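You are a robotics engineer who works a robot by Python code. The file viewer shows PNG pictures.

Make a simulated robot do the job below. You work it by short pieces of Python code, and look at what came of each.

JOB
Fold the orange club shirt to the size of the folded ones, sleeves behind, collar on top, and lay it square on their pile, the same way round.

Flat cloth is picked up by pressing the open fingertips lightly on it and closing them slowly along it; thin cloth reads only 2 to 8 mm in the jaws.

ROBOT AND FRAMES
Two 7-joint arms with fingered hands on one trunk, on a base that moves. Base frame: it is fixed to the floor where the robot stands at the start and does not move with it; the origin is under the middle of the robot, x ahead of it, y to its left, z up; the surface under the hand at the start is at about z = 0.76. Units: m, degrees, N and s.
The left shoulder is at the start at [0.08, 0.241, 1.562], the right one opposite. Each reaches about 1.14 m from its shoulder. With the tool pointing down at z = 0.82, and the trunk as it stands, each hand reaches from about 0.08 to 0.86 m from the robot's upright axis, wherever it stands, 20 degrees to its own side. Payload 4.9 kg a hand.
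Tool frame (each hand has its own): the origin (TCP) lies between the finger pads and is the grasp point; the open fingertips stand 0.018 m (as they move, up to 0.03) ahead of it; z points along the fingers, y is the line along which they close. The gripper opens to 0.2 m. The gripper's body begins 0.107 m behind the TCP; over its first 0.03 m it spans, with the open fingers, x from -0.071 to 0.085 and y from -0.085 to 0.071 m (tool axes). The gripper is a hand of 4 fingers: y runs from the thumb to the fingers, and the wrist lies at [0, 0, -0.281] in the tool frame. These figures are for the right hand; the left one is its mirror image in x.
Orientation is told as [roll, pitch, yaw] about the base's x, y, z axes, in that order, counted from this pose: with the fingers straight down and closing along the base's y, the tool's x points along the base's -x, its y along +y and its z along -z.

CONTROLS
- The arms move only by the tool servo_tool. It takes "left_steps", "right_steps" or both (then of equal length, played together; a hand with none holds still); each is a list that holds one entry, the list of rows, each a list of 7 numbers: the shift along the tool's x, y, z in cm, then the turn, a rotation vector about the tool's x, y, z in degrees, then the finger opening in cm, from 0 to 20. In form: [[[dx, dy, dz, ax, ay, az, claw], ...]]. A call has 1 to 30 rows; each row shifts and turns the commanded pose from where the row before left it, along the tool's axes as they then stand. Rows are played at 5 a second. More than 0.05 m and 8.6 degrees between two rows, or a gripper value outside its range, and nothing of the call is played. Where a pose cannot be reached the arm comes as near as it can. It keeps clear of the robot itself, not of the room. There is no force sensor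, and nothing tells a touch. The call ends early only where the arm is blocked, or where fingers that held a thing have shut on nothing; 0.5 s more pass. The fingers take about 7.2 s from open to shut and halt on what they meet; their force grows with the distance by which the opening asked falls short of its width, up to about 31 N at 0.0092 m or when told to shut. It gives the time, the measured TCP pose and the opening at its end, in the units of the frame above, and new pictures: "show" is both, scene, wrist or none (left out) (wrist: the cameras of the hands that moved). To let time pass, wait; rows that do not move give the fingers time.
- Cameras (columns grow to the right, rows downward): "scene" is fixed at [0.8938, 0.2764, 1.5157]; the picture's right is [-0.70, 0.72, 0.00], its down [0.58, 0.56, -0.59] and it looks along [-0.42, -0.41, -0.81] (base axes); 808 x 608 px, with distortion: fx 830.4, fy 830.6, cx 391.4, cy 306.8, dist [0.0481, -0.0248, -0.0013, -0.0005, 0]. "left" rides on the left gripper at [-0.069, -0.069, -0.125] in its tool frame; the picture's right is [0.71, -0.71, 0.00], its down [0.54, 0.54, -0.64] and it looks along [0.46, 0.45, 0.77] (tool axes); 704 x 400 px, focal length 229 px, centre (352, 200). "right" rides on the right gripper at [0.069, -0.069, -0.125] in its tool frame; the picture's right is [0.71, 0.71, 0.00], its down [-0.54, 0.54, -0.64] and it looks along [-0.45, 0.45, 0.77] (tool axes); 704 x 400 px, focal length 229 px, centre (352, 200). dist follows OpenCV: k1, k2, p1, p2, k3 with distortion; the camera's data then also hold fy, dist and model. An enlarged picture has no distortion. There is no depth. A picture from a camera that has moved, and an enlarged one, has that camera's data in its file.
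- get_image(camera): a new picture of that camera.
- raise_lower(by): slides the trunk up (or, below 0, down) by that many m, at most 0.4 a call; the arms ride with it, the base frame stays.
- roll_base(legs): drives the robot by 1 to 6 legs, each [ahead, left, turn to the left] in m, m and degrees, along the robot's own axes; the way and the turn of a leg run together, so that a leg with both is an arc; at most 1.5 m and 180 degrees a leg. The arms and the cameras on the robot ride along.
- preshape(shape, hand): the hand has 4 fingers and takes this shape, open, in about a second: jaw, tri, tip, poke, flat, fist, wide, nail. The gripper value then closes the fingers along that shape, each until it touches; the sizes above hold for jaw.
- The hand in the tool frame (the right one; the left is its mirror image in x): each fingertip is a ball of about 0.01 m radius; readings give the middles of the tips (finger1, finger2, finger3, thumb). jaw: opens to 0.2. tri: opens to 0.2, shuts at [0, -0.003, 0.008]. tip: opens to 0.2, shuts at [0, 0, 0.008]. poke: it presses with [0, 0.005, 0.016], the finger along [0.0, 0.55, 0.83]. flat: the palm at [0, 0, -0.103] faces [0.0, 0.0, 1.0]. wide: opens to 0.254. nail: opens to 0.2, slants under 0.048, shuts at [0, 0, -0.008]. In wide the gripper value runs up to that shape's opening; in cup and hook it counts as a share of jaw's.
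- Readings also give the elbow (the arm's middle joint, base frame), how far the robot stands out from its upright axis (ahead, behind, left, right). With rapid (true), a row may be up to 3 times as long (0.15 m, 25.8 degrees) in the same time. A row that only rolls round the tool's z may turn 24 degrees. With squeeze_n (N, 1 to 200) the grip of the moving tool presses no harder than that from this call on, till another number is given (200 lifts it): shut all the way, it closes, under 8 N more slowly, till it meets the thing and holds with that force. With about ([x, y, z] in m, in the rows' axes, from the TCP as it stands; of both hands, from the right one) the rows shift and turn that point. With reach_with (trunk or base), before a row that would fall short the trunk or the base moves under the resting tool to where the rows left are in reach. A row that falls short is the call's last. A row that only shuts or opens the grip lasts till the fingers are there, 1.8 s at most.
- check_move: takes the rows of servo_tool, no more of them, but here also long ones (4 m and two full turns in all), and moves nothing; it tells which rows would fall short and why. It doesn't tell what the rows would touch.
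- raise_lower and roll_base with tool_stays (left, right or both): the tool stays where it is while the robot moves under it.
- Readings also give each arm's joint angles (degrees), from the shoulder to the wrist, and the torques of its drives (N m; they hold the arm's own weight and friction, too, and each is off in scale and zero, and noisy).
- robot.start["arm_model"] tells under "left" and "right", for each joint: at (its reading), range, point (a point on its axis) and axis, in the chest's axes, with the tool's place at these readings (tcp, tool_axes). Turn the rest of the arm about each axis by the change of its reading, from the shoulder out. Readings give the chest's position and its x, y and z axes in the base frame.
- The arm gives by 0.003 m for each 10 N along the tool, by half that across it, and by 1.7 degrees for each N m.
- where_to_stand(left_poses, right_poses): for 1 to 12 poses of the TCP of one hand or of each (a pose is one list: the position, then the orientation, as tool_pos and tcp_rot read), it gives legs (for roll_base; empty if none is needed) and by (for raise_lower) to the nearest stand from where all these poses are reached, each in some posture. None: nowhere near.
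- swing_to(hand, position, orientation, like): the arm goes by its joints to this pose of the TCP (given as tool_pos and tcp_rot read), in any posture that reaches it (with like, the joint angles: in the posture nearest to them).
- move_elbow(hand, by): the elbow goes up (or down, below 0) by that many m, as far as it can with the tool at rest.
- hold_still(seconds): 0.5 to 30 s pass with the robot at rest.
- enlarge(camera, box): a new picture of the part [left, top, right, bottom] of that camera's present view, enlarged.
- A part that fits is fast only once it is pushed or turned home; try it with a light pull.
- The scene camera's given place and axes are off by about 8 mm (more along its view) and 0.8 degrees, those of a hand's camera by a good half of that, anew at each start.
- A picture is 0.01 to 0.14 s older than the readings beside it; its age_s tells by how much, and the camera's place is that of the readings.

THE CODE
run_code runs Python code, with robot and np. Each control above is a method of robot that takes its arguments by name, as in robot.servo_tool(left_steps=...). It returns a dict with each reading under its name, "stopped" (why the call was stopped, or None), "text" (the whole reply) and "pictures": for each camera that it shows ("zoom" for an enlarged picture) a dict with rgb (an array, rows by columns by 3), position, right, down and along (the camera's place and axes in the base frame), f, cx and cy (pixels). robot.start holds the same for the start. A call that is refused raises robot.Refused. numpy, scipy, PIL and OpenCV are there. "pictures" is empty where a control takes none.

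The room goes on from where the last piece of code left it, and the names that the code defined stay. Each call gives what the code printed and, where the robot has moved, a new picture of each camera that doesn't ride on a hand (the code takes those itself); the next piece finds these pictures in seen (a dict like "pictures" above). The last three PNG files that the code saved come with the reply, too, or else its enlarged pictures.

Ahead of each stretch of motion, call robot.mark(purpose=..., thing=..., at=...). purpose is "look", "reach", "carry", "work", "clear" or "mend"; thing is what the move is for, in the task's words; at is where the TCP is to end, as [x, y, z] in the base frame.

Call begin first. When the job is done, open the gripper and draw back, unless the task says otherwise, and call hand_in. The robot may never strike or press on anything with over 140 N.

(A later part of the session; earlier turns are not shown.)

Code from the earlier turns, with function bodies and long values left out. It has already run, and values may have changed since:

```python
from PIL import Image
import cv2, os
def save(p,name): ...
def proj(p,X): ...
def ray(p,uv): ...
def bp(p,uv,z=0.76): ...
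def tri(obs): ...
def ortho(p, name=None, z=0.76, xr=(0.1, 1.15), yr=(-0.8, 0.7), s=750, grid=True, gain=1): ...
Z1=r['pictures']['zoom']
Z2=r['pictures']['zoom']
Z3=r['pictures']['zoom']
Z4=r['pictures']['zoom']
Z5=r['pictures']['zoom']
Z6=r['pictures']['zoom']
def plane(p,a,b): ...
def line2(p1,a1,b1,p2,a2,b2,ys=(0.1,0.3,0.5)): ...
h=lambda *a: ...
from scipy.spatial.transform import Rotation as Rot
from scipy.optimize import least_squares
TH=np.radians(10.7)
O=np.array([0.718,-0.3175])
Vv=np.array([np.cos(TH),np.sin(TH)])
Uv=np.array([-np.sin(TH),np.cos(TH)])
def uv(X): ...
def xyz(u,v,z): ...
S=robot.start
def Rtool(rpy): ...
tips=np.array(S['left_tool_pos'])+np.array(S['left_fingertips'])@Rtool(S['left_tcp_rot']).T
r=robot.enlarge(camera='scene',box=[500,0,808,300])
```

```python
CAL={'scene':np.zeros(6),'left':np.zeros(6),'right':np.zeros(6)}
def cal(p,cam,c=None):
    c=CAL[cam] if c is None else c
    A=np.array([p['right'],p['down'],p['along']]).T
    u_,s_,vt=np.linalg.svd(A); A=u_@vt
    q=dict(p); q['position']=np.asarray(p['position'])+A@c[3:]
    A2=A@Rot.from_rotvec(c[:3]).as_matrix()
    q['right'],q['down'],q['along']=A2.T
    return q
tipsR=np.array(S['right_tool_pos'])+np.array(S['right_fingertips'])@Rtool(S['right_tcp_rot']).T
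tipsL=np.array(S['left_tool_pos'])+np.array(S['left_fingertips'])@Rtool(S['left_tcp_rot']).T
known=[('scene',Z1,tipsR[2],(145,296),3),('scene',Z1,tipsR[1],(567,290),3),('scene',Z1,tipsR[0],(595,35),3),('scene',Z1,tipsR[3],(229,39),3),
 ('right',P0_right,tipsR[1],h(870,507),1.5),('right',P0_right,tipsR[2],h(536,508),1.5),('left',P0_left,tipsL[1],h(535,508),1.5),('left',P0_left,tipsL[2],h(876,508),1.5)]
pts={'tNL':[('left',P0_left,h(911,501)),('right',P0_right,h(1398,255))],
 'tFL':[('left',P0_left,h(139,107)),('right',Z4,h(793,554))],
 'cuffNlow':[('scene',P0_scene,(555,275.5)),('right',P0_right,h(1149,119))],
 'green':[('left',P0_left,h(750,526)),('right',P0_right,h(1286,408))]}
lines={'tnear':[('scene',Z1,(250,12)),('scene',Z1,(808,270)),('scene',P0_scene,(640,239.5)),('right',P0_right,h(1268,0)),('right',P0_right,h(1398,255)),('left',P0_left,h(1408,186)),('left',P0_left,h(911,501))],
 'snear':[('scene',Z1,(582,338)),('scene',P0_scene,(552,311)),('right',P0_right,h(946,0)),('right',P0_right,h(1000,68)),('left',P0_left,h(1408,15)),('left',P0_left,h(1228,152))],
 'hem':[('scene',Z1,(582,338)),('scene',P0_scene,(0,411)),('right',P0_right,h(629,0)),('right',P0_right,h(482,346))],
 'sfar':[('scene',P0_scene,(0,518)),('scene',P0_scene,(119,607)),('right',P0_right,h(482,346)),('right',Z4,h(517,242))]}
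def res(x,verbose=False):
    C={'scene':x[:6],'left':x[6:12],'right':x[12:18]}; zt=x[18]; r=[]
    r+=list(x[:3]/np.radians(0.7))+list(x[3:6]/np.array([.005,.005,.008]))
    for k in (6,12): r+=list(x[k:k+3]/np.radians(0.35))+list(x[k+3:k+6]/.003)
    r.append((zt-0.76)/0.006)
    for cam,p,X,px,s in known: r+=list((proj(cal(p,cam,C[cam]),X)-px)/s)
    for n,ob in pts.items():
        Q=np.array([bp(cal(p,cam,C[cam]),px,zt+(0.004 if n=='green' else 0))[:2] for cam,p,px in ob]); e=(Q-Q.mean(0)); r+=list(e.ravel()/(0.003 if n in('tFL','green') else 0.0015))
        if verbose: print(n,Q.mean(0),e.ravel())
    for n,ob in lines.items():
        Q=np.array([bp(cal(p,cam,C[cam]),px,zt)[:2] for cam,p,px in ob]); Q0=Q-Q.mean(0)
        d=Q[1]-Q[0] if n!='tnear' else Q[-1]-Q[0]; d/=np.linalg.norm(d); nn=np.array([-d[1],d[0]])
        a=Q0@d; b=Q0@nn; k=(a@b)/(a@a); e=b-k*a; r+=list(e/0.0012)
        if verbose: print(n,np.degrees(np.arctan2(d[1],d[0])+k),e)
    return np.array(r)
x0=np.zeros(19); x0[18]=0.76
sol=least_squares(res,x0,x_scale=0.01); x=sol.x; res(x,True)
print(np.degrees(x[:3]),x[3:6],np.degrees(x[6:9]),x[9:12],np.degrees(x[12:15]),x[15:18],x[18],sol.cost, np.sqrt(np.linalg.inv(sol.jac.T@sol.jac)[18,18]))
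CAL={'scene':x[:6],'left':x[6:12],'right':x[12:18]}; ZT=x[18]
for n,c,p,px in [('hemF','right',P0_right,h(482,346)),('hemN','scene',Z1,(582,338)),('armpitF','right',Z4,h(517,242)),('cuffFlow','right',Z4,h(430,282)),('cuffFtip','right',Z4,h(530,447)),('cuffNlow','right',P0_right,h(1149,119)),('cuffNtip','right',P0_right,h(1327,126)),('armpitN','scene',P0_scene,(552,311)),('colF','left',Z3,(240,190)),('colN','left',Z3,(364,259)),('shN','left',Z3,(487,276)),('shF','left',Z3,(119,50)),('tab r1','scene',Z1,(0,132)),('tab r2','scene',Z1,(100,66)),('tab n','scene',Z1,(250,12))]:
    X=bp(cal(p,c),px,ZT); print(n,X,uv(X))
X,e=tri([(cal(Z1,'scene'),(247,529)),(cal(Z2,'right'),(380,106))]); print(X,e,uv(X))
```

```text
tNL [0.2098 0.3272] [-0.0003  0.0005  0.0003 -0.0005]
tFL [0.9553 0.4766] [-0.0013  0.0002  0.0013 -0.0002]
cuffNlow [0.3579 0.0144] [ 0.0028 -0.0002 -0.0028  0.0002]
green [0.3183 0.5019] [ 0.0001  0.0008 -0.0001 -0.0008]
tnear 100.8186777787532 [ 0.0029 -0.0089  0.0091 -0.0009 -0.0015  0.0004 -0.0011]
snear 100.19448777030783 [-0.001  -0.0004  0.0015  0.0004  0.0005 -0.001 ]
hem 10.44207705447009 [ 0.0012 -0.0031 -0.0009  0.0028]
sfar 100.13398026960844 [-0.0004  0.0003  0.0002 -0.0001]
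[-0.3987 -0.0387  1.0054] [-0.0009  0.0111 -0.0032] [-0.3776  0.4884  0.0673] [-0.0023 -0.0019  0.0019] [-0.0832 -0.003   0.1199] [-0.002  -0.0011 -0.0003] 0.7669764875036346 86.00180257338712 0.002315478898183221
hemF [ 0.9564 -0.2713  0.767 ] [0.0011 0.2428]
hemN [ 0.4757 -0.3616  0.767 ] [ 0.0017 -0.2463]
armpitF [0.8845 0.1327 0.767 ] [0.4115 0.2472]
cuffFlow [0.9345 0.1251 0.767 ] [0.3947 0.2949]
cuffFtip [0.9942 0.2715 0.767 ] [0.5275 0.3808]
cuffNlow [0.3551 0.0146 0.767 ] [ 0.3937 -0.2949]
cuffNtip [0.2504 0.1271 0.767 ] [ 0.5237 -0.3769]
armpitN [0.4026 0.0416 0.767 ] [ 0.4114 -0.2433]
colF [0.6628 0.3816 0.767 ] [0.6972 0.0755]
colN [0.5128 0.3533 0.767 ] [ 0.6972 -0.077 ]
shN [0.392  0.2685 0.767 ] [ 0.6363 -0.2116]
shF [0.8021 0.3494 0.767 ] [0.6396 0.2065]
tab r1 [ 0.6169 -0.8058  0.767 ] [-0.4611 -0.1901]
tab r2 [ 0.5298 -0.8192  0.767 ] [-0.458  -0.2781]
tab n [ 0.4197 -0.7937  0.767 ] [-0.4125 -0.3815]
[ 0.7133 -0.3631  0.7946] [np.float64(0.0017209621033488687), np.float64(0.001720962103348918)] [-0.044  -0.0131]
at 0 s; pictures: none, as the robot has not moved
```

```python
from scipy.ndimage import map_coordinates, gaussian_filter, gaussian_filter1d
def edge(p,a,b,w=5,n=30,mode='chroma'):
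    im=np.asarray(p['rgb']).astype(float)
    F=(im[...,2]+4)/(im[...,0]+4) if mode=='chroma' else im.mean(-1)/255
    if mode=='blue': F=im[...,2]/255
    F=gaussian_filter(F,0.7)
    a=np.array(a,float);b=np.array(b,float); d=(b-a)/np.linalg.norm(b-a); nn=np.array([-d[1],d[0]])
    ss=np.arange(-w,w+.01,0.1); T=np.linspace(0.04,0.96,n); off=[]
    for t in T:
        P=a+(b-a)*t+ss[:,None]*nn
        g=np.abs(gaussian_filter1d(map_coordinates(F,[P[:,1],P[:,0]],order=3,mode='nearest'),4,order=1)); off.append(ss[np.argmax(g)])
    off=np.array(off); k=np.ones(n,bool)
    for _ in range(4):
        c=np.polyfit(T[k],off[k],1); e=off-np.polyval(c,T); k=np.abs(e)<max(0.3,2.5*np.median(np.abs(e)))
    return a+nn*c[1], b+nn*(c[1]+c[0]), e[k].std()
def L(cam,p,a,b,**k):
    A,B,s=edge(p,a,b,**k); print(cam,A,B,round(s,2)); return [(cam,p,A),(cam,p,B)]
lines={'tnear':L('scene',P0_scene,(270,85),(640,254),mode='blue')+L('right',P0_right,h(1272,6),h(1398,255),mode='blue')+L('left',P0_left,h(1400,191),h(1290,259),mode='blue')+L('left',P0_left,h(1018,436),h(911,501),mode='blue'),
 'snear':L('scene',P0_scene,(260,168),(552,311),mode='blue')+L('right',P0_right,h(950,4),h(1000,68),mode='blue')+L('left',P0_left,h(1400,21),h(1228,152),mode='blue'),
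 'hem':L('scene',P0_scene,(258,169),(4,407))+L('right',P0_right,h(627,4),h(482,346)),
 'sfar':L('scene',P0_scene,(3,520),(116,604))+L('right',P0_right,h(482,346),h(755,478)),
 'cuffN':L('scene',P0_scene,(557,275.5),(640,276),mode='blue')+L('right',P0_right,h(1149,119),h(1327,126),mode='blue')}
sol=least_squares(res,x0,x_scale=0.01); x=sol.x; res(x,True)
print(np.degrees(x[:3]),x[3:6],np.degrees(x[6:9]),x[9:12],np.degrees(x[12:15]),x[15:18],x[18],sol.cost, np.sqrt(np.linalg.inv(sol.jac.T@sol.jac)[18,18]))
CAL={'scene':x[:6],'left':x[6:12],'right':x[12:18]}; ZT=x[18]
for n,c,p,px in [('hemF','right',P0_right,h(482,346)),('hemN','scene',Z1,(582,338)),('armpitF','right',Z4,h(517,242)),('cuffFlow','right',Z4,h(430,282)),('cuffFtip','right',Z4,h(530,447)),('cuffNlow','right',P0_right,h(1149,119)),('cuffNtip','right',P0_right,h(1327,126)),('armpitN','scene',P0_scene,(552,311)),('colF','left',Z3,(240,190)),('colN','left',Z3,(364,259)),('shN','left',Z3,(487,276)),('shF','left',Z3,(119,50)),('tab r1','scene',Z1,(0,132)),('tab r2','scene',Z1,(100,66)),('tab n','scene',Z1,(250,12))]:
    X=bp(cal(p,c),px,ZT); print(n,X,uv(X))
X,e=tri([(cal(Z1,'scene'),(247,529)),(cal(Z2,'right'),(380,106))]); print(X,e,uv(X))
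def ortho2(p,cam,name=None,z=None,ur=(-0.5,0.8),vr=(-0.45,0.45),s=950,grid=0.1,gain=1,marks=()):
    z=ZT if z is None else z; p=cal(p,cam)
    H=int((vr[1]-vr[0])*s); W=int((ur[1]-ur[0])*s)
    vs=vr[1]-np.arange(H)/s; us=ur[1]-np.arange(W)/s
    V,U=np.meshgrid(vs,us,indexing='ij')
    X=np.concatenate([O+U[...,None]*Uv+V[...,None]*Vv,np.full((H,W,1),z)],-1)
    q=np.nan_to_num(proj(p,X),nan=-10).astype(np.float32)
    im=cv2.remap(np.asarray(p['rgb']).astype(np.uint8),q[...,0],q[...,1],cv2.INTER_CUBIC)
    im=np.clip(im.astype(float)*gain,0,255).astype(np.uint8)
    if grid:
        o=im.copy(); gv=np.arange(np.ceil(vr[0]/grid)*grid,vr[1],grid); gu=np.arange(np.ceil(ur[0]/grid)*grid,ur[1],grid)
        for v in gv: r=int(round((vr[1]-v)*s)); cv2.line(o,(0,r),(W,r),(0,255,255),1)
        for u in gu: c=int(round((ur[1]-u)*s)); cv2.line(o,(c,0),(c,H),(0,255,255),1)
        im=cv2.addWeighted(im,0.75,o,0.25,0)
        for v in gv: r=int(round((vr[1]-v)*s)); cv2.putText(im,'%.2f'%v,(2,r-2),0,0.42,(0,255,255),1)
        for u in gu: c=int(round((ur[1]-u)*s)); cv2.putText(im,'%.2f'%u,(c+2,12),0,0.42,(0,255,255),1)
    for (u,v) in marks: cv2.circle(im,(int((ur[1]-u)*s),int((vr[1]-v)*s)),4,(0,255,0),1)
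    if name: Image.fromarray(im).save(name)
    return im
ortho2(Z1,'scene','o_p.png',z=0.795,ur=(-0.5,0.05),vr=(-0.4,0.1),s=1600,grid=0.05,gain=1.3);
```

```text
scene [269.6232  85.825 ] [640.0334 253.9269] 0.14
right [634.2782   3.4948] [698.8775 127.1855] 0.07
left [699.7552  95.2584] [645.1619 129.9164] 0.04
left [508.2125 216.8651] [455.3722 250.4511] 0.05
scene [259.99   168.0204] [551.1597 312.7159] 0.08
right [474.0238   2.3174] [500.534   33.1375] 0.05
left [699.9827  10.5556] [614.6766  76.9666] 0.04
scene [256.2807 167.1651] [  3.5394 406.5084] 0.13
right [313.5555   1.8795] [239.9261 172.4007] 0.12
scene [  2.8045 520.263 ] [115.1535 605.1387] 0.06
right [240.3977 173.4787] [377.6227 237.9793] 0.09
scene [557.0012 275.3075] [640.0027 275.5529] 0.04
right [574.2859  58.336 ] [663.2817  61.943 ] 0.16
tNL [0.2125 0.3291] [ 0.0005  0.0003 -0.0005 -0.0003]
tFL [0.9589 0.4792] [-0.0006  0.0009  0.0006 -0.0009]
cuffNlow [0.3554 0.0167] [-0.0005 -0.0002  0.0005  0.0002]
green [0.3206 0.5036] [ 0.0001  0.0007 -0.0001 -0.0007]
tnear 100.74699123973622 [-0.0004 -0.0005  0.0001  0.0001  0.0006  0.0005 -0.0001 -0.0003]
snear 100.61176283739074 [ 0.0001  0.0004  0.0002  0.0003 -0.0005 -0.0005]
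hem 10.433039152901332 [ 0.0002 -0.0006 -0.0001  0.0006]
sfar 100.52582420699254 [ 0.0001  0.0001 -0.0001 -0.0001]
cuffN 132.88198208982664 [-0.0001  0.0006 -0.0001 -0.0004]
[-0.7797  0.2092  0.4752] [-0.0012  0.006  -0.0104] [-0.18    0.09   -0.0265] [-0.0011 -0.0013  0.003 ] [-0.1079 -0.1849  0.1644] [-0.0002 -0.0012  0.0011] 0.7647319538945928 7.436058415386195 0.0023353920423007622
hemF [ 0.958  -0.2708  0.7647] [0.0013 0.2445]
hemN [ 0.4755 -0.3594  0.7647] [ 0.0039 -0.2461]
armpitF [0.8865 0.1344 0.7647] [0.4128 0.2495]
cuffFlow [0.9367 0.1268 0.7647] [0.3959 0.2974]
cuffFtip [0.9969 0.2733 0.7647] [0.5288 0.3838]
cuffNlow [0.3558 0.0169 0.7647] [ 0.3958 -0.2938]
cuffNtip [0.2515 0.1294 0.7647] [ 0.5258 -0.3754]
armpitN [0.3969 0.0443 0.7647] [ 0.4152 -0.2483]
colF [0.6639 0.3835 0.7647] [0.6988 0.077 ]
colN [0.5138 0.355  0.7647] [ 0.6987 -0.0758]
shN [0.3934 0.2702 0.7647] [ 0.6377 -0.2098]
shF [0.804  0.351  0.7647] [0.641  0.2086]
tab r1 [ 0.6217 -0.7983  0.7647] [-0.4545 -0.1839]
tab r2 [ 0.5347 -0.812   0.7647] [-0.4519 -0.2719]
tab n [ 0.4243 -0.7877  0.7647] [-0.4075 -0.3759]
[ 0.7142 -0.3625  0.7899] [np.float64(0.002079945494695444), np.float64(0.002079945494695478)] [-0.0435 -0.0121]
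at 0 s; pictures: o_p.png
```

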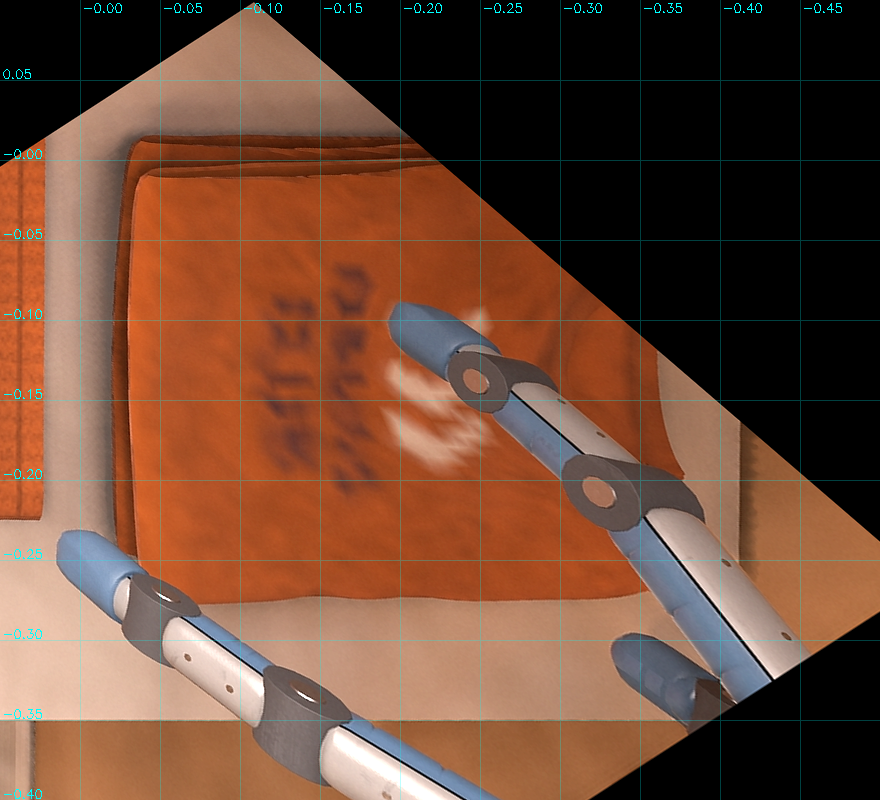

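```python
ps=cal(P0_scene,'scene')
for px in [(553,212),(580,160),(600,112),(615,55),(632,0)]:
    d=ray(ps,px); o=ps['position']; t=-(o[:2]@d[:2])/(d[:2]@d[:2]); X=o+t*d; print(px,X,np.linalg.norm(X[:2]))
pl=cal(P0_left,'left')
for px in [h(1290,265),h(1350,300),h(1405,335),h(1290,725),h(1330,798)]:
    d=ray(pl,px); o=pl['position']; t=-(o[:2]@d[:2])/(d[:2]@d[:2]); X=o+t*d; print(px,X,np.linalg.norm(X[:2]))

U3=np.array([*Uv,0]); V3=np.array([*Vv,0]); Z3v=np.array([0,0,1.])
LAST=robot.start
CMD={s:(np.array(LAST[s+'_tool_pos']),Rtool(LAST[s+'_tcp_rot']),20.0) for s in('left','right')}
def sync(r,sides=('left','right')):
    global LAST; LAST=r
    for s in sides: CMD[s]=(np.array(r[s+'_tool_pos']),Rtool(r[s+'_tcp_rot']),CMD[s][2])
def Ryaw(yaw,tilt=0,axis=None):
    # yaw counted from the table's axes; tilt about a world axis
    R=Rtool([0,0,yaw+np.degrees(TH)])
    return R if not tilt else Rot.from_rotvec(np.radians(tilt)*np.asarray(axis)).as_matrix()@R
def torows(start,poses):
    p,R,_=start; rows=[]
    for q,Q,w in poses:
        d=R.T@(q-p)*100; a=np.degrees(Rot.from_matrix(R.T@Q).as_rotvec())
        rows.append([*map(float,d),*map(float,a),float(w)]); p,R=q,Q
    return rows
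def interp(a,b,n,ease=True,w_now=False):
    out=[]; rv=Rot.from_matrix(a[1].T@b[1]).as_rotvec()
    for i in range(1,n+1):
        t=i/n; t=(0.5*t+0.5*(3*t*t-2*t**3)) if ease else t
        out.append((a[0]+(b[0]-a[0])*t,a[1]@Rot.from_rotvec(rv*t).as_matrix(),b[2] if w_now else a[2]+(b[2]-a[2])*t))
    return out
def uvz(X): X=np.asarray(X); return np.concatenate([uv(X),X[...,2:3]],-1)
def tipsw(r,s): return np.array(r[s+'_tool_pos'])+np.array(r[s+'_fingertips'])@Rtool(r[s+'_tcp_rot']).T
def report(r):
    print('t',r['time_s'],'stopped',r['stopped'],'chest z',r['chest position'][2])
    for s in('left','right'):
        P=np.array(r[s+'_tool_pos'])
        print(' ',s,'uvz',uvz(P),'err mm',(uvz(P)-uvz(CMD[s][0]))*1000,'rot err',round(np.degrees(Rot.from_matrix(CMD[s][1].T@Rtool(r[s+'_tcp_rot'])).magnitude()),1),'open',r[s+'_opening'],'elbow',uvz(r[s+'_elbow']))
        print('     q',r[s+'_joint angles'],'tau',r[s+'_joint torques']); print('     tips',r[s+'_fingertips'])
def play(left=None,right=None,show='none',quiet=False,**kw):
    global LAST
    n=len(left or right); i=0
    while i<n:
        args={}
        for s,P in(('left',left),('right',right)):
            if P: args[s+'_steps']=[torows(CMD[s],P[i:i+30])]
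        r=robot.servo_tool(**args,**({'show':show} if (i+30>=n and show!='none') else {}),**kw)
        for s,P in(('left',left),('right',right)):
            if P: CMD[s]=P[i:i+30][-1]
        LAST=r; i+=30
        if r['stopped']: print('STOPPED',r['text']); break
    if not quiet: report(r)
    return r
def check(left=None,right=None,step=1):
    args={}
    for s,P in(('left',left),('right',right)):
        if P: args[s+'_steps']=[torows(CMD[s],P[step-1::step][:30])]
    r=robot.check_move(**args); print(r['text']); return r
for L_,R_ in [([*xyz(0.52,-0.33,0.79),0,0,-79.3],[*xyz(0.02,-0.2,0.79),0,0,-79.3])]:
    print(robot.where_to_stand(left_poses=[L_],right_poses=[R_])['text'])
print(xyz(0.26,-0.665,0))
```

```text
(553, 212) [ 0.0786 -0.1496  0.5216] 0.1689962836834848
(580, 160) [ 0.0659 -0.1326  0.6387] 0.14810808489229196
(600, 112) [ 0.0601 -0.1242  0.7319] 0.13799142332542402
(615, 55) [ 0.0603 -0.1245  0.8268] 0.1382926032829306
(632, 0) [ 0.0588 -0.1223  0.907 ] 0.13568258518714774
[644.75 132.25] [ 0.0752 -0.1485  0.6045] 0.16646150938931925
[674.75 149.75] [ 0.0706 -0.1429  0.6774] 0.15935535903287631
[702.25 167.25] [ 0.0659 -0.1368  0.7353] 0.15184979545410102
[644.75 362.25] [-0.0059  0.1543  0.9946] 0.15439141218483762
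[664.75 398.75] [-0.0038  0.1659  1.0449] 0.1659660885710955
legs: []
by: 0.0
[ 0.0163 -0.1855  0.    ]
at 0 s; pictures: scene
```

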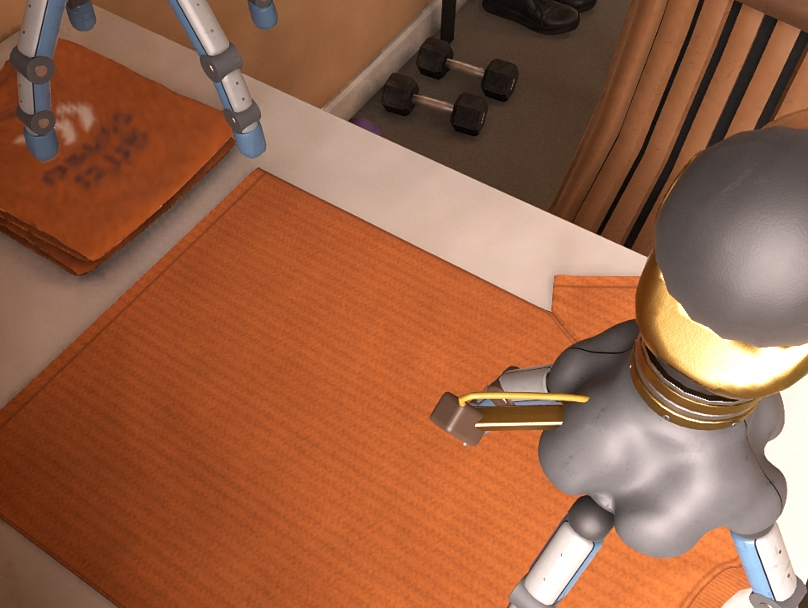

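```python
robot.mark(purpose='reach',thing='near sleeve and near hem corner of the orange shirt',at=list(xyz(0.515,-0.325,0.785)))
r=robot.roll_base(legs=[[0.0,-0.185,10.7]]); print(r['text']); sync(r)
r=robot.preshape(shape='tip',hand='left'); r=robot.preshape(shape='tip',hand='right'); sync(r); report(r)
print(uv(np.array(r['robot x, y, heading'])))
VIEWS=[]
def grab(cam):
    p=robot.get_image(camera=cam)['pictures'][cam]; VIEWS.append((cam,p)); return p
P1l=grab('left'); P1r=grab('right'); save(P1l,'l.png'); save(P1r,'r.png')
```

```text
time_s: 2.2
left_tool_pos: [0.6194, 0.186, 0.9993]
left_tcp_rot: [0.2, 0.2, 10.5]
left_opening: 0.1999
left_shape: jaw
left_fingertips: [[-0.1103, 0.0001, 0.0077], [-0.0005, 0.1102, 0.0078], [0.1104, 0.0001, 0.0085], [0.0006, -0.11, 0.0076]]
left_joint angles: [-1.8, 18.6, 3.6, 95.6, -1.4, -114.1, 87.9]
left_joint torques: [0.71, 24.29, 0.28, 11.83, -0.28, -0.01, -0.03]
left_elbow: [0.23, 0.101, 1.151]
right_tool_pos: [0.6869, -0.2857, 1.0854]
right_tcp_rot: [0.2, 0.1, 10.5]
right_opening: 0.1999
right_shape: jaw
right_fingertips: [[0.1088, 0.0005, 0.0075], [-0.0009, 0.1091, 0.0082], [-0.1094, -0.0009, 0.0076], [0.0002, -0.1104, 0.0077]]
right_joint angles: [52.6, 60.4, -90.9, 105.5, 61.1, -96.6, -38.6]
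right_joint torques: [2.03, 25.01, 13.29, 6.23, -0.13, 0.2, 0.24]
right_elbow: [0.455, -0.632, 1.341]
trunk travel left (down, up): [-0.58, 0.26]
robot x, y, heading: [0.0196, -0.1794, 10.6]
stands out: [0.78, 0.3, 0.37, 0.62]
chest position: [0.0236, -0.1813, 1.5618]
chest axes: [[0.9832, 0.1824, -0.0044], [-0.1824, 0.9832, 0.0017], [0.0046, -0.0009, 1.0]]
t 4.0 stopped None chest z 1.5618
  left uvz [ 0.5145 -0.0035  0.999 ] err mm [0. 0. 0.] rot err 0.0 open 0.1997 elbow [ 0.5028 -0.4016  1.151 ]
     q [-1.8, 18.6, 3.6, 95.6, -1.4, -114.1, 87.9] tau [0.47, 24.72, 0.32, 11.56, -0.14, 0.02, 0.0]
     tips [[-0.1458, 0.001, -0.0148], [-0.0005, 0.1102, 0.0078], [0.1422, 0.0003, -0.0092], [0.0006, -0.11, 0.0076]]
  right uvz [ 0.0385 -0.0246  1.0857] err mm [0. 0. 0.] rot err 0.0 open 0.1999 elbow [-0.2592 -0.3166  1.341 ]
     q [52.5, 60.4, -90.9, 105.5, 61.1, -96.6, -38.6] tau [1.91, 25.27, 12.96, 6.37, -0.16, 0.13, 0.19]
     tips [[0.1458, 0.0006, -0.0122], [-0.0009, 0.1091, 0.0082], [-0.1447, -0.0002, -0.0121], [0.0002, -0.1104, 0.0077]]
[ 0.2656 -0.6607]
at 4 s; pictures: scene, l.png, r.png
```

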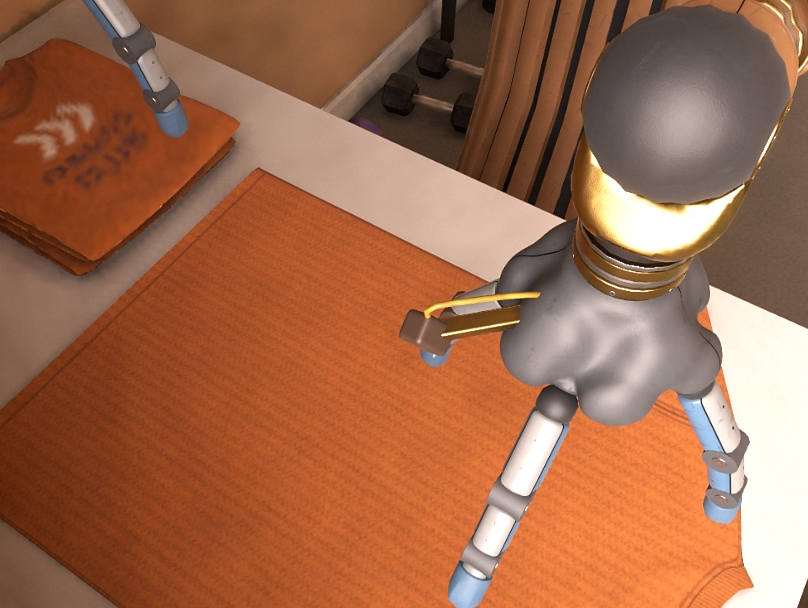

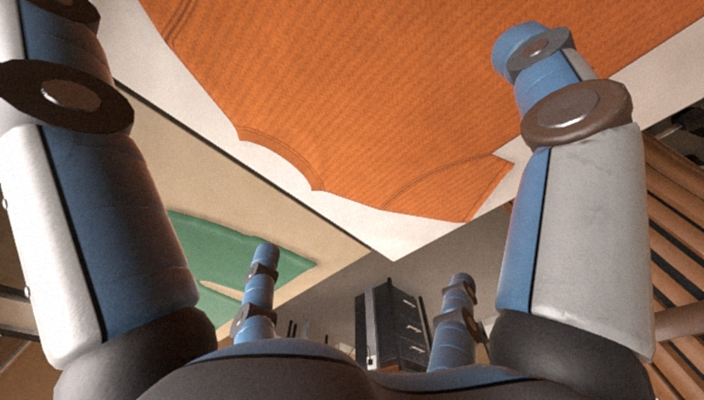

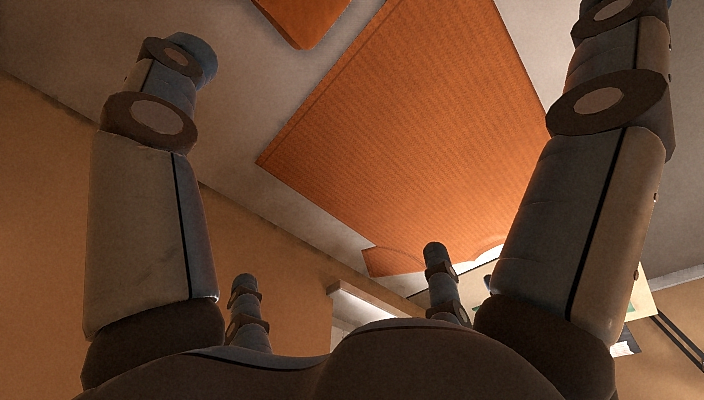

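```python
RL0=Ryaw(-90); RR0=Ryaw(-90,5,-V3)
print('right spare tips dz', (RR0@np.array([0.1458,0,-0.012])), (RR0@np.array([-0.1458,0,-0.012])), 'U',U3)
gL=(xyz(0.517,-0.323,0.83),RL0,5.0); gR=(xyz(0.019,-0.202,0.83),RR0,5.0)
PL=interp(CMD['left'],gL,24); PR=interp(CMD['right'],gR,24)
check(PL,PR)
```

```text
right spare tips dz [-0.0272  0.1437 -0.0008] [ 0.0268 -0.1417  0.0247] U [-0.1857  0.9826  0.    ]
every row is in reach
left fingertips at the last pose, as now bent (base frame): [[0.331, -0.013, 0.844], [0.412, 0.151, 0.822], [0.278, 0.269, 0.839], [0.196, 0.11, 0.822]]
right fingertips at the last pose, as now bent (base frame): [[0.488, -0.193, 0.83], [0.622, -0.317, 0.823], [0.541, -0.477, 0.855], [0.407, -0.357, 0.822]]
at 4 s; pictures: scene
```

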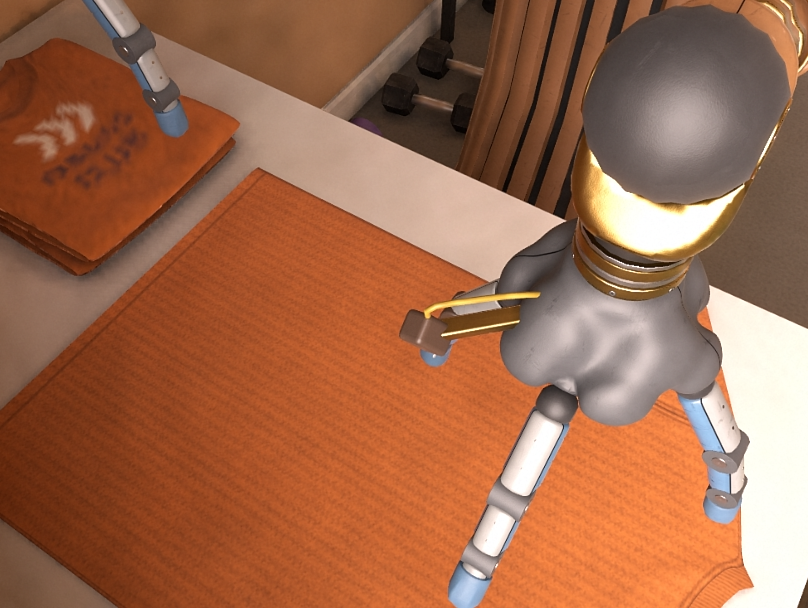

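```python
TIPLOG=[]
def logt(r):
    for s in('left','right'): TIPLOG.append((s,r[s+'_opening'],r[s+'_fingertips'][1],r[s+'_fingertips'][3]))
r=play(PL[:15],PR[:15]); logt(r); P2l=grab('left'); P2r=grab('right')
if not r['stopped']:
    r=play(PL[15:],PR[15:]); logt(r); P3l=grab('left'); P3r=grab('right')
    Image.fromarray(np.vstack([np.hstack([P2l['rgb'],P2r['rgb']]),np.hstack([P3l['rgb'],P3r['rgb']])])).save('w.png')
```

```text
t 8.1 stopped None chest z 1.5619
  left uvz [ 0.5159 -0.2135  0.889 ] err mm [-0.2218 -0.9643  0.5762] rot err 0.2 open 0.101 elbow [ 0.5079 -0.6276  1.115 ]
     q [-0.1, -11.0, 1.4, 114.4, 0.0, -103.3, 30.0] tau [0.15, 7.76, -0.24, 11.96, -0.14, 0.09, 0.02]
     tips [[-0.1428, 0.0002, -0.0109], [0.0004, 0.0603, 0.008], [0.1457, -0.0001, -0.0124], [0.0002, -0.0603, 0.0078]]
  right uvz [ 0.0262 -0.1427  0.9194] err mm [ 0.4017 -2.0627  1.0037] rot err 0.2 open 0.1008 elbow [-0.2222 -0.4694  1.205 ]
     q [73.0, 38.6, -108.5, 109.4, 33.4, -95.7, 11.8] tau [1.46, 13.64, 9.31, 9.61, -0.09, 0.0, 0.18]
     tips [[0.1462, 0.0001, -0.013], [0.0, 0.0599, 0.0082], [-0.1454, 0.0002, -0.0127], [0.0002, -0.0607, 0.0081]]
t 11.0 stopped None chest z 1.5619
  left uvz [ 0.5171 -0.3246  0.8308] err mm [ 0.0657 -1.6428  0.8   ] rot err 0.4 open 0.0499 elbow [ 0.5251 -0.7404  1.142 ]
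     q [-5.5, -25.9, 5.1, 117.4, 2.5, -91.4, 1.3] tau [0.52, 0.02, 0.92, 12.07, -0.13, -0.02, -0.02]
     tips [[-0.147, 0.0002, -0.0135], [0.0003, 0.0344, 0.008], [0.1457, -0.0001, -0.0124], [-0.0002, -0.0352, 0.0078]]
  right uvz [ 0.0192 -0.2037  0.8309] err mm [ 0.2489 -1.6673  0.9   ] rot err 0.1 open 0.0487 elbow [-0.1854 -0.5459  1.167 ]
     q [88.9, 30.9, -122.6, 105.1, 21.5, -90.5, 36.6] tau [1.81, 7.59, 7.2, 11.17, -0.22, -0.05, 0.2]
     tips [[0.1441, -0.0002, -0.0128], [-0.0001, 0.0335, 0.007], [-0.1454, 0.0002, -0.0127], [-0.0001, -0.0336, 0.0071]]
at 11 s; pictures: scene, w.png
```

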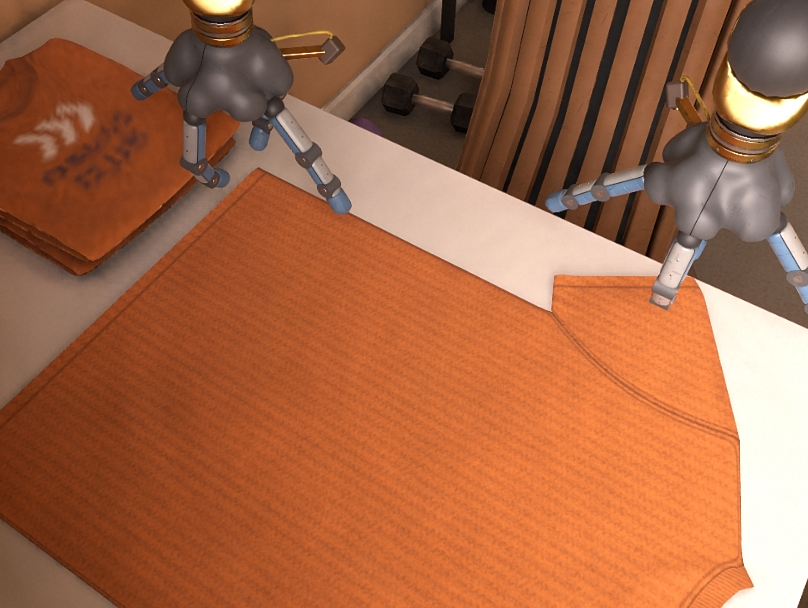

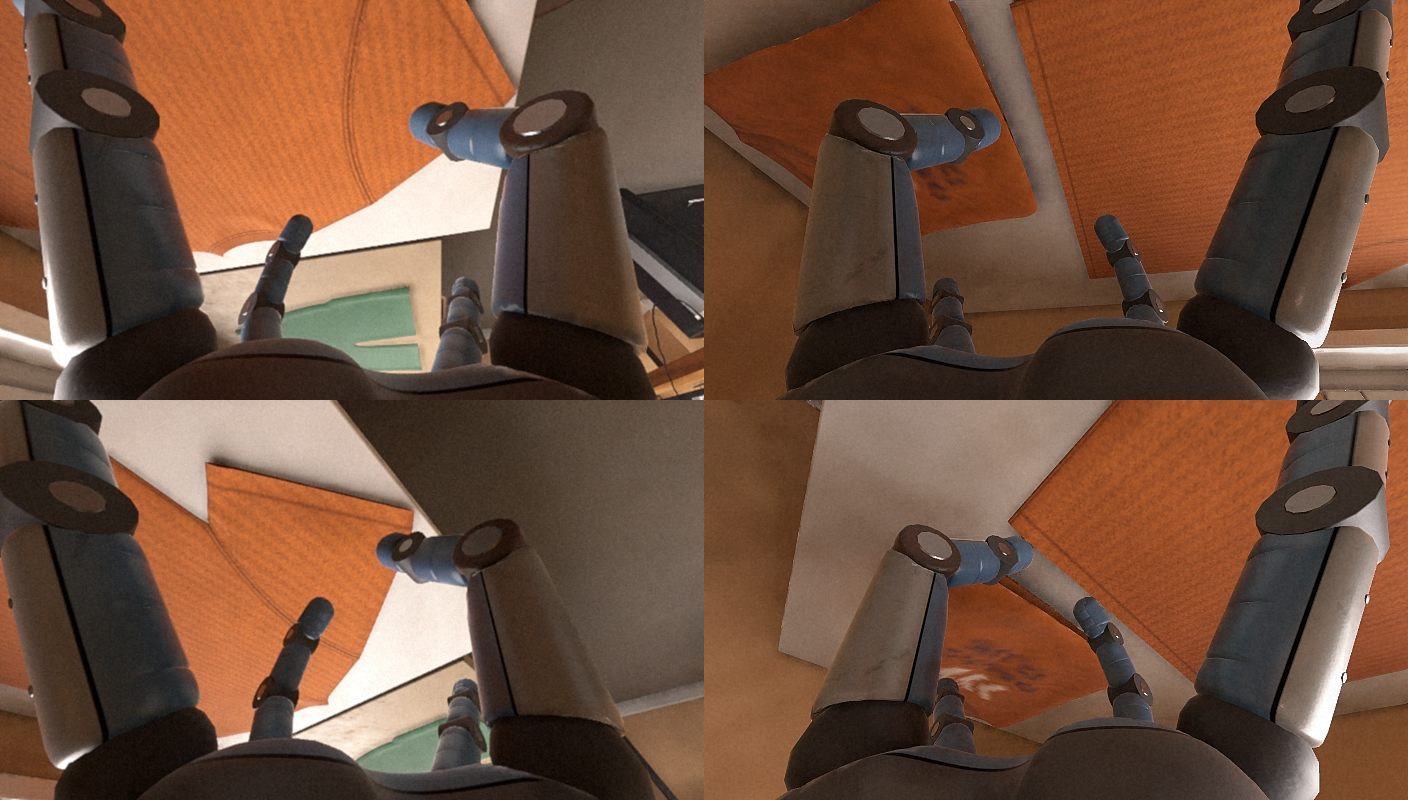

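```python
P3s=seen['scene']
ALL=[('scene',P0_scene,0),('scene',P3s,0),('left',P0_left,0),('right',P0_right,0),('left',P1l,1),('right',P1r,1),('left',P2l,1),('right',P2r,1),('left',P3l,1),('right',P3r,1)]
SEG={'hem':((0.0035,-0.246),(0.0013,0.2445)),'near':((0.415,-0.2483),(0.0035,-0.246)),'far':((0.0013,0.2445),(0.4128,0.2495)),
 'uaN':((0.3958,-0.2938),(0.415,-0.2483)),'cuffN':((0.5258,-0.3754),(0.3958,-0.2938)),'topN':((0.6377,-0.2098),(0.5258,-0.3754)),'shN':((0.682,-0.092),(0.6377,-0.2098)),
 'shF':((0.641,0.2086),(0.682,0.092)),'cuffF':((0.3959,0.2974),(0.5288,0.3838)),'topF':((0.5288,0.3838),(0.641,0.2086))}
def edgepts(cam,p,a,b,n=25,w=4):
    q=cal(p,cam); im=gaussian_filter(np.asarray(p['rgb']).astype(float),(0.6,0.6,0)); H,W=im.shape[:2]; out=[]
    a=np.array(a);b=np.array(b); ss=np.arange(-w-2,w+2.01,0.1)
    for t in np.linspace(0.1,0.9,n):
        c=a+(b-a)*t; P=proj(q,xyz(*c,ZT)); P2=proj(q,xyz(*(c+(b-a)*0.01),ZT))
        if not np.all(np.isfinite(P)) or not(8<P[0]<W-8 and 8<P[1]<H-8): continue
        d=(P2-P)/np.linalg.norm(P2-P); nn=np.array([-d[1],d[0]]); Q=P+ss[:,None]*nn
        c3=np.stack([map_coordinates(im[...,k],[Q[:,1],Q[:,0]],order=1) for k in range(3)],-1)
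        ch=c3[:,2]/(c3[:,0]+1); e0,e1=ch[:10].mean(),ch[-10:].mean()
        if not(min(e0,e1)<0.36 and 0.55<max(e0,e1)<1.0): continue
        bl=c3[:,2]; g=np.abs(gaussian_filter1d(bl,4,order=1)); k=np.argmax(g)
        if abs(ss[k])>w or max(bl[:10].mean(),bl[-10:].mean())<40: continue
        out.append(Q[k])
    return np.array(out)
OBS=[]
for i,(cam,p,ep) in enumerate(ALL):
    for n,(a,b) in SEG.items():
        E=edgepts(cam,p,a,b)
        if len(E)>=5: OBS.append((i,n,E))
def bpv(p,E,z):
    D=np.array([ray(p,e) for e in E]) if 'dist' in p else ((E[:,:1]-p['cx'])/p['f']*p['right']+(E[:,1:]-p['cy'])/p['f']*p['down']+p['along'])
    return p['position']+D*((z-p['position'][2])/D[:,2:3])
names=list(SEG)
def res2(x,verbose=False):
    C={'scene':x[:6],'left':x[6:12],'right':x[12:18]}; zt=x[18]; od=x[19:22]; r=[]
    r+=list(x[:3]/np.radians(0.7))+list(x[3:6]/np.array([.005,.005,.008]))
    for k in (6,12): r+=list(x[k:k+3]/np.radians(0.35))+list(x[k+3:k+6]/.003)
    r.append((zt-0.76)/0.01); r+=list(od/np.array([.002,.002,.002]))
    for cam,p,X,px,s in known: r+=list((proj(cal(p,cam,C[cam]),X)-px)/s)
    for i,n,E in OBS:
        cam,p,ep=ALL[i]; Q=uv(bpv(cal(p,cam,C[cam]),E,zt))
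        if ep: Q=Q+od[:2]+od[2]*np.stack([-(Q[:,1]+0.66),Q[:,0]-0.26],-1)
        a,b=map(np.array,SEG[n]); d=(b-a); Ln=np.linalg.norm(d); d/=Ln; nn=np.array([-d[1],d[0]]); t=(Q-a)@d/Ln; j=22+2*names.index(n)
        e=(Q-a)@nn-x[j]*(1-t)-x[j+1]*t
        dist=np.linalg.norm(bpv(p,E[:1],zt)[0]-p['position']); s=0.0006+0.5*dist/p['f']
        r+=list(e/s*np.sqrt(3/len(e)))
        if verbose: print(i,cam,n,len(e),round(np.median(e)*1000,1),round(e.std()*1000,1),end=' | ')
    r+=list(x[22:]/0.02)
    return np.array(r)
x1=np.concatenate([x,np.zeros(3+2*len(names))])
sol=least_squares(res2,x1,x_scale=0.01,loss='soft_l1'); x2=sol.x; res2(x2,True); print()
print(np.degrees(x2[:3]),x2[3:6],np.degrees(x2[6:9]),x2[9:12],np.degrees(x2[12:15]),x2[15:18],'\nz',x2[18],np.sqrt(np.linalg.inv(sol.jac.T@sol.jac)[18,18]),'odo',x2[19:22])
print(dict(zip(names,np.round(x2[22:].reshape(-1,2)*1000,1).tolist())))
CAL={'scene':x2[:6],'left':x2[6:12],'right':x2[12:18]}; ZT=x2[18]
kw=dict(ur=(-0.5,0.1),vr=(-0.4,0.1),s=1150,grid=0.05,gain=1.5,z=0.79)
Image.fromarray(np.hstack([ortho2(P2r,'right',**kw),ortho2(P3s,'scene',**kw)])).save('o_p.png')
r=robot.enlarge(camera='scene',box=[0,20,300,290]); ZP=r['pictures']['zoom']; save(ZP,'zp.png')
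```

```text
0 scene hem 22 0.2 0.5 | 0 scene near 25 -0.0 0.2 | 0 scene far 7 -0.1 0.2 | 0 scene uaN 25 0.3 0.2 | 0 scene cuffN 17 0.0 0.3 | 1 scene hem 22 0.2 0.5 | 1 scene near 23 -0.0 0.2 | 1 scene far 9 -0.0 0.2 | 1 scene uaN 25 0.2 0.2 | 1 scene cuffN 19 0.0 0.3 | 1 scene topN 5 0.1 0.1 | 1 scene shN 25 0.3 0.2 | 2 left near 7 0.1 0.3 | 2 left topN 21 -0.1 0.4 | 2 left shN 25 -0.1 0.3 | 2 left shF 25 -0.1 0.1 | 2 left topF 8 -0.0 1.7 | 3 right hem 19 -0.5 0.4 | 3 right far 19 0.5 0.8 | 3 right uaN 7 -0.7 0.3 | 3 right cuffN 25 -0.7 0.4 | 3 right topN 16 0.5 0.3 | 3 right shF 16 -0.1 0.8 | 3 right cuffF 9 -0.0 0.4 | 3 right topF 16 -0.6 1.0 | 4 left near 8 -0.1 0.2 | 4 left uaN 25 -0.2 0.2 | 4 left cuffN 24 0.2 1.4 | 4 left topN 25 -0.2 0.5 | 4 left shN 25 0.1 0.3 | 4 left shF 25 0.1 0.1 | 5 right hem 20 0.1 0.5 | 5 right near 16 0.3 0.2 | 5 right far 21 1.1 0.6 | 5 right cuffF 19 -0.2 0.4 | 5 right topF 21 -0.2 1.1 | 6 left topN 15 -0.1 3.1 | 6 left shN 21 -0.4 0.2 | 7 right hem 25 -0.0 0.4 | 7 right far 8 -1.2 1.1 | 7 right topF 10 0.2 1.2 | 8 left uaN 22 -0.2 0.3 | 9 right hem 17 -0.1 0.2 | 9 right far 5 -0.3 0.4 | 
[-0.9097  0.3016  0.4051] [-0.0019  0.0046 -0.0113] [-0.2202 -0.0677 -0.0072] [-0.0005 -0.0002  0.0047] [-0.0152 -0.0197  0.1334] [-0.0011 -0.0012 -0.0003] 
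z 0.7614228709006471 0.001314604814897057 odo [0.0004 0.0002 0.0005]
{'hem': [4.0, 3.2], 'near': [0.1, 1.7], 'far': [1.8, 0.6], 'uaN': [-0.2, -0.2], 'cuffN': [4.5, 3.4], 'topN': [5.5, 11.1], 'shN': [4.1, 5.1], 'shF': [3.0, 5.0], 'cuffF': [0.7, -0.9], 'topF': [6.8, 3.5]}
at 11 s; pictures: o_p.png, zp.png
```

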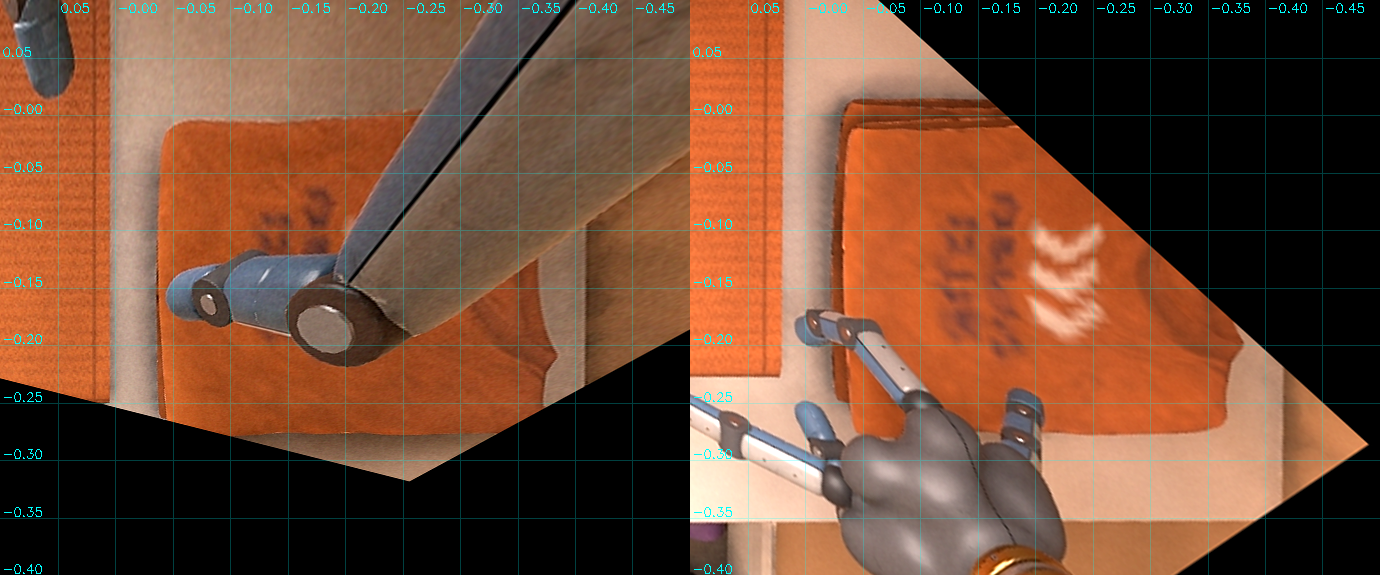

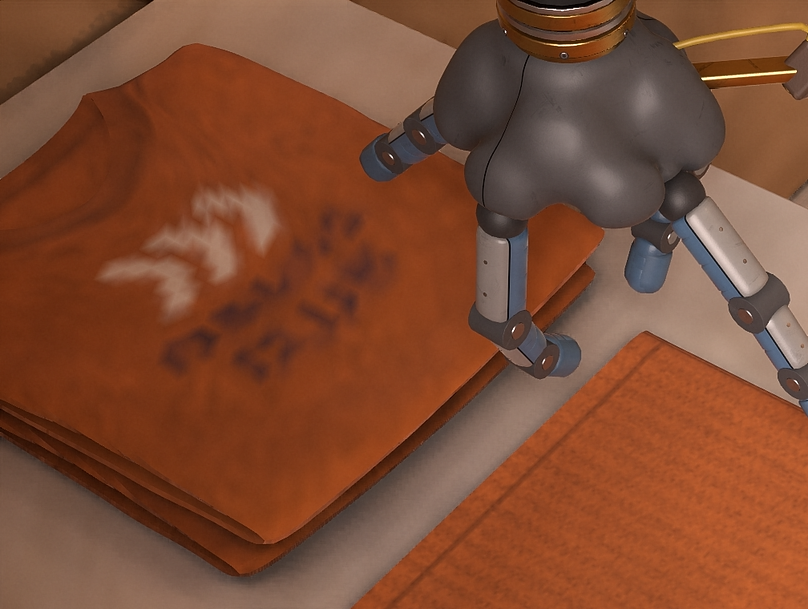

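```python
a=ortho2(P3l,'left',ur=(0.35,0.65),vr=(-0.42,-0.17),s=2200,grid=0.05,marks=[(0.517,-0.358),(0.517,-0.288)])
b=ortho2(P3r,'right',ur=(-0.1,0.2),vr=(-0.32,-0.07),s=2200,grid=0.05,marks=[(0.019,-0.237),(0.019,-0.167)],gain=1.3)
Image.fromarray(np.hstack([a,b])).save('o.png')
for nm,obs in [('logo tip',[(cal(ZP,'scene'),(96,278)),(cal(P3r,'right'),(297,288))]),('c1',[(cal(ZP,'scene'),(270,543)),(cal(P2r,'right'),(331,213))]),('collar',[(cal(ZP,'scene'),(84,96)),(cal(P2r,'right'),(2,107))])]:
    X,e=tri(obs); print(nm,uvz(X),e)
```

```text
Traceback (most recent call last):
  File "code14", line 4, in <module>
    Image.fromarray(np.hstack([a,b])).save('o.png')
                    ~~~~~~~~~^^^^^^^
ValueError: all the input array dimensions except for the concatenation axis must match exactly, but along dimension 0, the array at index 0 has size 549 and the array at index 1 has size 550
at 11 s; pictures: none, as the robot has not moved
```

```python
def side(ims,name,axis=1):
    H=max(i.shape[0] for i in ims); W=max(i.shape[1] for i in ims)
    ims=[np.pad(i,((0,H-i.shape[0] if axis==1 else 0),(0,W-i.shape[1] if axis==0 else 0),(0,0))) for i in ims]
    Image.fromarray(np.concatenate(ims,axis)).save(name)
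side([a,b],'o.png')
for nm,obs in [('logo tip',[(cal(ZP,'scene'),(96,278)),(cal(P3r,'right'),(297,288))]),('c1',[(cal(ZP,'scene'),(270,543)),(cal(P2r,'right'),(331,213))]),('collar',[(cal(ZP,'scene'),(84,96)),(cal(P2r,'right'),(2,107))])]:
    X,e=tri(obs); print(nm,uvz(X),e)
```

```text
logo tip [-0.2443 -0.088   0.7861] [np.float64(0.010912792039944648), np.float64(0.010912792039944736)]
c1 [-0.0452 -0.011   0.79  ] [np.float64(0.0031152959300858206), np.float64(0.003115295930085783)]
collar [-0.4802 -0.251   0.7205] [np.float64(0.00784295538168946), np.float64(0.007842955381689335)]
at 11 s; pictures: o.png
```

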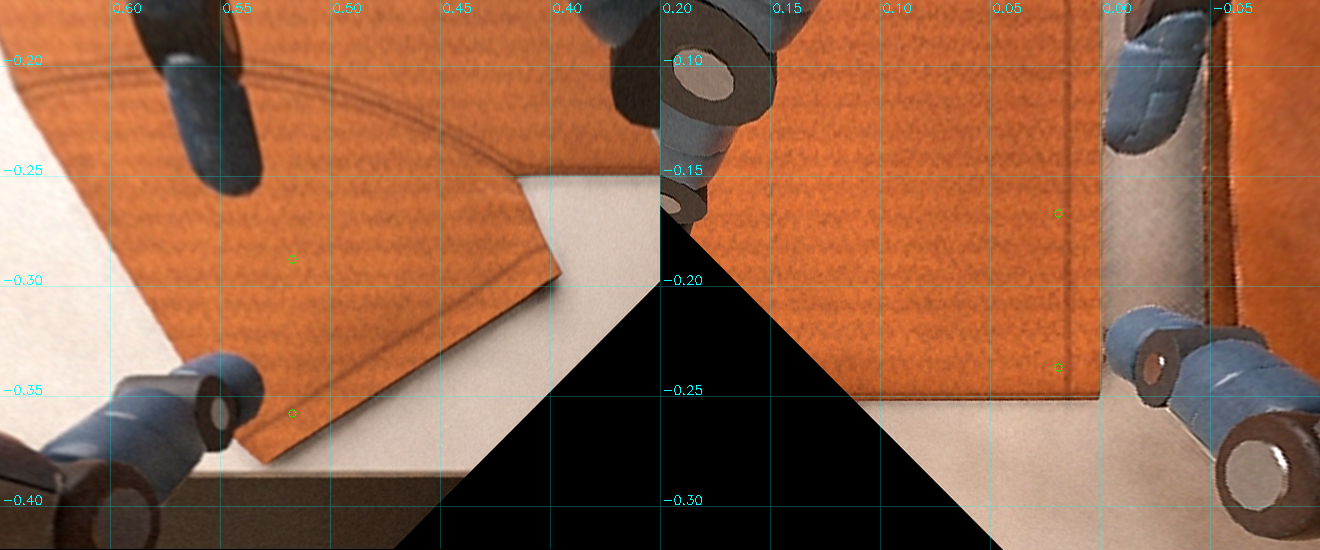

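```python
gL=(xyz(0.524,-0.327,0.782),RL0,5.0); gR=(xyz(0.017,-0.204,0.782),RR0,5.0)
r=play(interp(CMD['left'],gL,5),interp(CMD['right'],gR,5))
gL=(xyz(0.524,-0.327,0.778),RL0,5.0); gR=(xyz(0.017,-0.204,0.778),RR0,5.0)
r=play(interp(CMD['left'],gL,2),interp(CMD['right'],gR,2))
def wrists(name='w.png',zoom=None):
    ims=[]
    for c in('left','right'):
        p=grab(c) if zoom is None else robot.enlarge(camera=c,box=zoom)['pictures']['zoom']
        globals()['W'+c[0]]=p; im=p['rgb']
        ims.append(im if c=='left' else np.clip(im*1.3,0,255).astype(np.uint8))
    side(ims,name)
wrists(zoom=[220,120,484,270])
```

```text
t 12.3 stopped None chest z 1.5619
  left uvz [ 0.5238 -0.3288  0.7826] err mm [-0.1529 -1.7552  0.6   ] rot err 0.4 open 0.0499 elbow [ 0.5257 -0.7382  1.141 ]
     q [-5.3, -25.6, 5.6, 110.5, 2.8, -84.9, 0.3] tau [0.48, -0.75, 0.83, 12.02, -0.23, 0.02, 0.05]
     tips [[-0.1458, -0.0001, -0.0123], [0.0003, 0.0344, 0.008], [0.1457, -0.0001, -0.0124], [-0.0002, -0.0352, 0.0078]]
  right uvz [ 0.0173 -0.2051  0.7825] err mm [ 0.2728 -1.0584  0.5   ] rot err 0.1 open 0.0487 elbow [-0.1775 -0.5444  1.163 ]
     q [88.1, 29.8, -123.9, 98.2, 20.5, -84.2, 36.0] tau [2.55, 8.37, 6.34, 10.75, -0.33, 0.09, 0.27]
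     tips [[0.1441, -0.0002, -0.0128], [-0.0001, 0.0335, 0.007], [-0.146, -0.0002, -0.0141], [-0.0001, -0.0336, 0.0071]]
t 13.0 stopped None chest z 1.5622
  left uvz [ 0.5239 -0.328   0.7803] err mm [-0.0863 -1.0303  2.3   ] rot err 0.4 open 0.0504 elbow [ 0.5253 -0.7363  1.141 ]
     q [-5.3, -25.3, 5.6, 110.0, 2.7, -84.7, 0.3] tau [0.54, 0.05, 1.07, 9.93, -0.18, 0.28, -0.06]
     tips [[-0.1458, -0.0001, -0.0123], [0.0003, 0.0344, 0.008], [0.1457, -0.0001, -0.0124], [-0.0002, -0.0352, 0.0078]]
  right uvz [ 0.0173 -0.2053  0.7804] err mm [ 0.31   -1.2549  2.4   ] rot err 0.3 open 0.0494 elbow [-0.1765 -0.5442  1.163 ]
     q [88.1, 29.8, -124.1, 97.9, 20.2, -83.9, 36.2] tau [2.13, 8.53, 5.63, 8.53, -0.09, -0.08, 0.21]
     tips [[0.1441, -0.0002, -0.0128], [-0.0001, 0.0335, 0.007], [-0.1469, 0.0006, -0.0139], [-0.0001, -0.0336, 0.0071]]
at 13 s; pictures: scene, w.png
```

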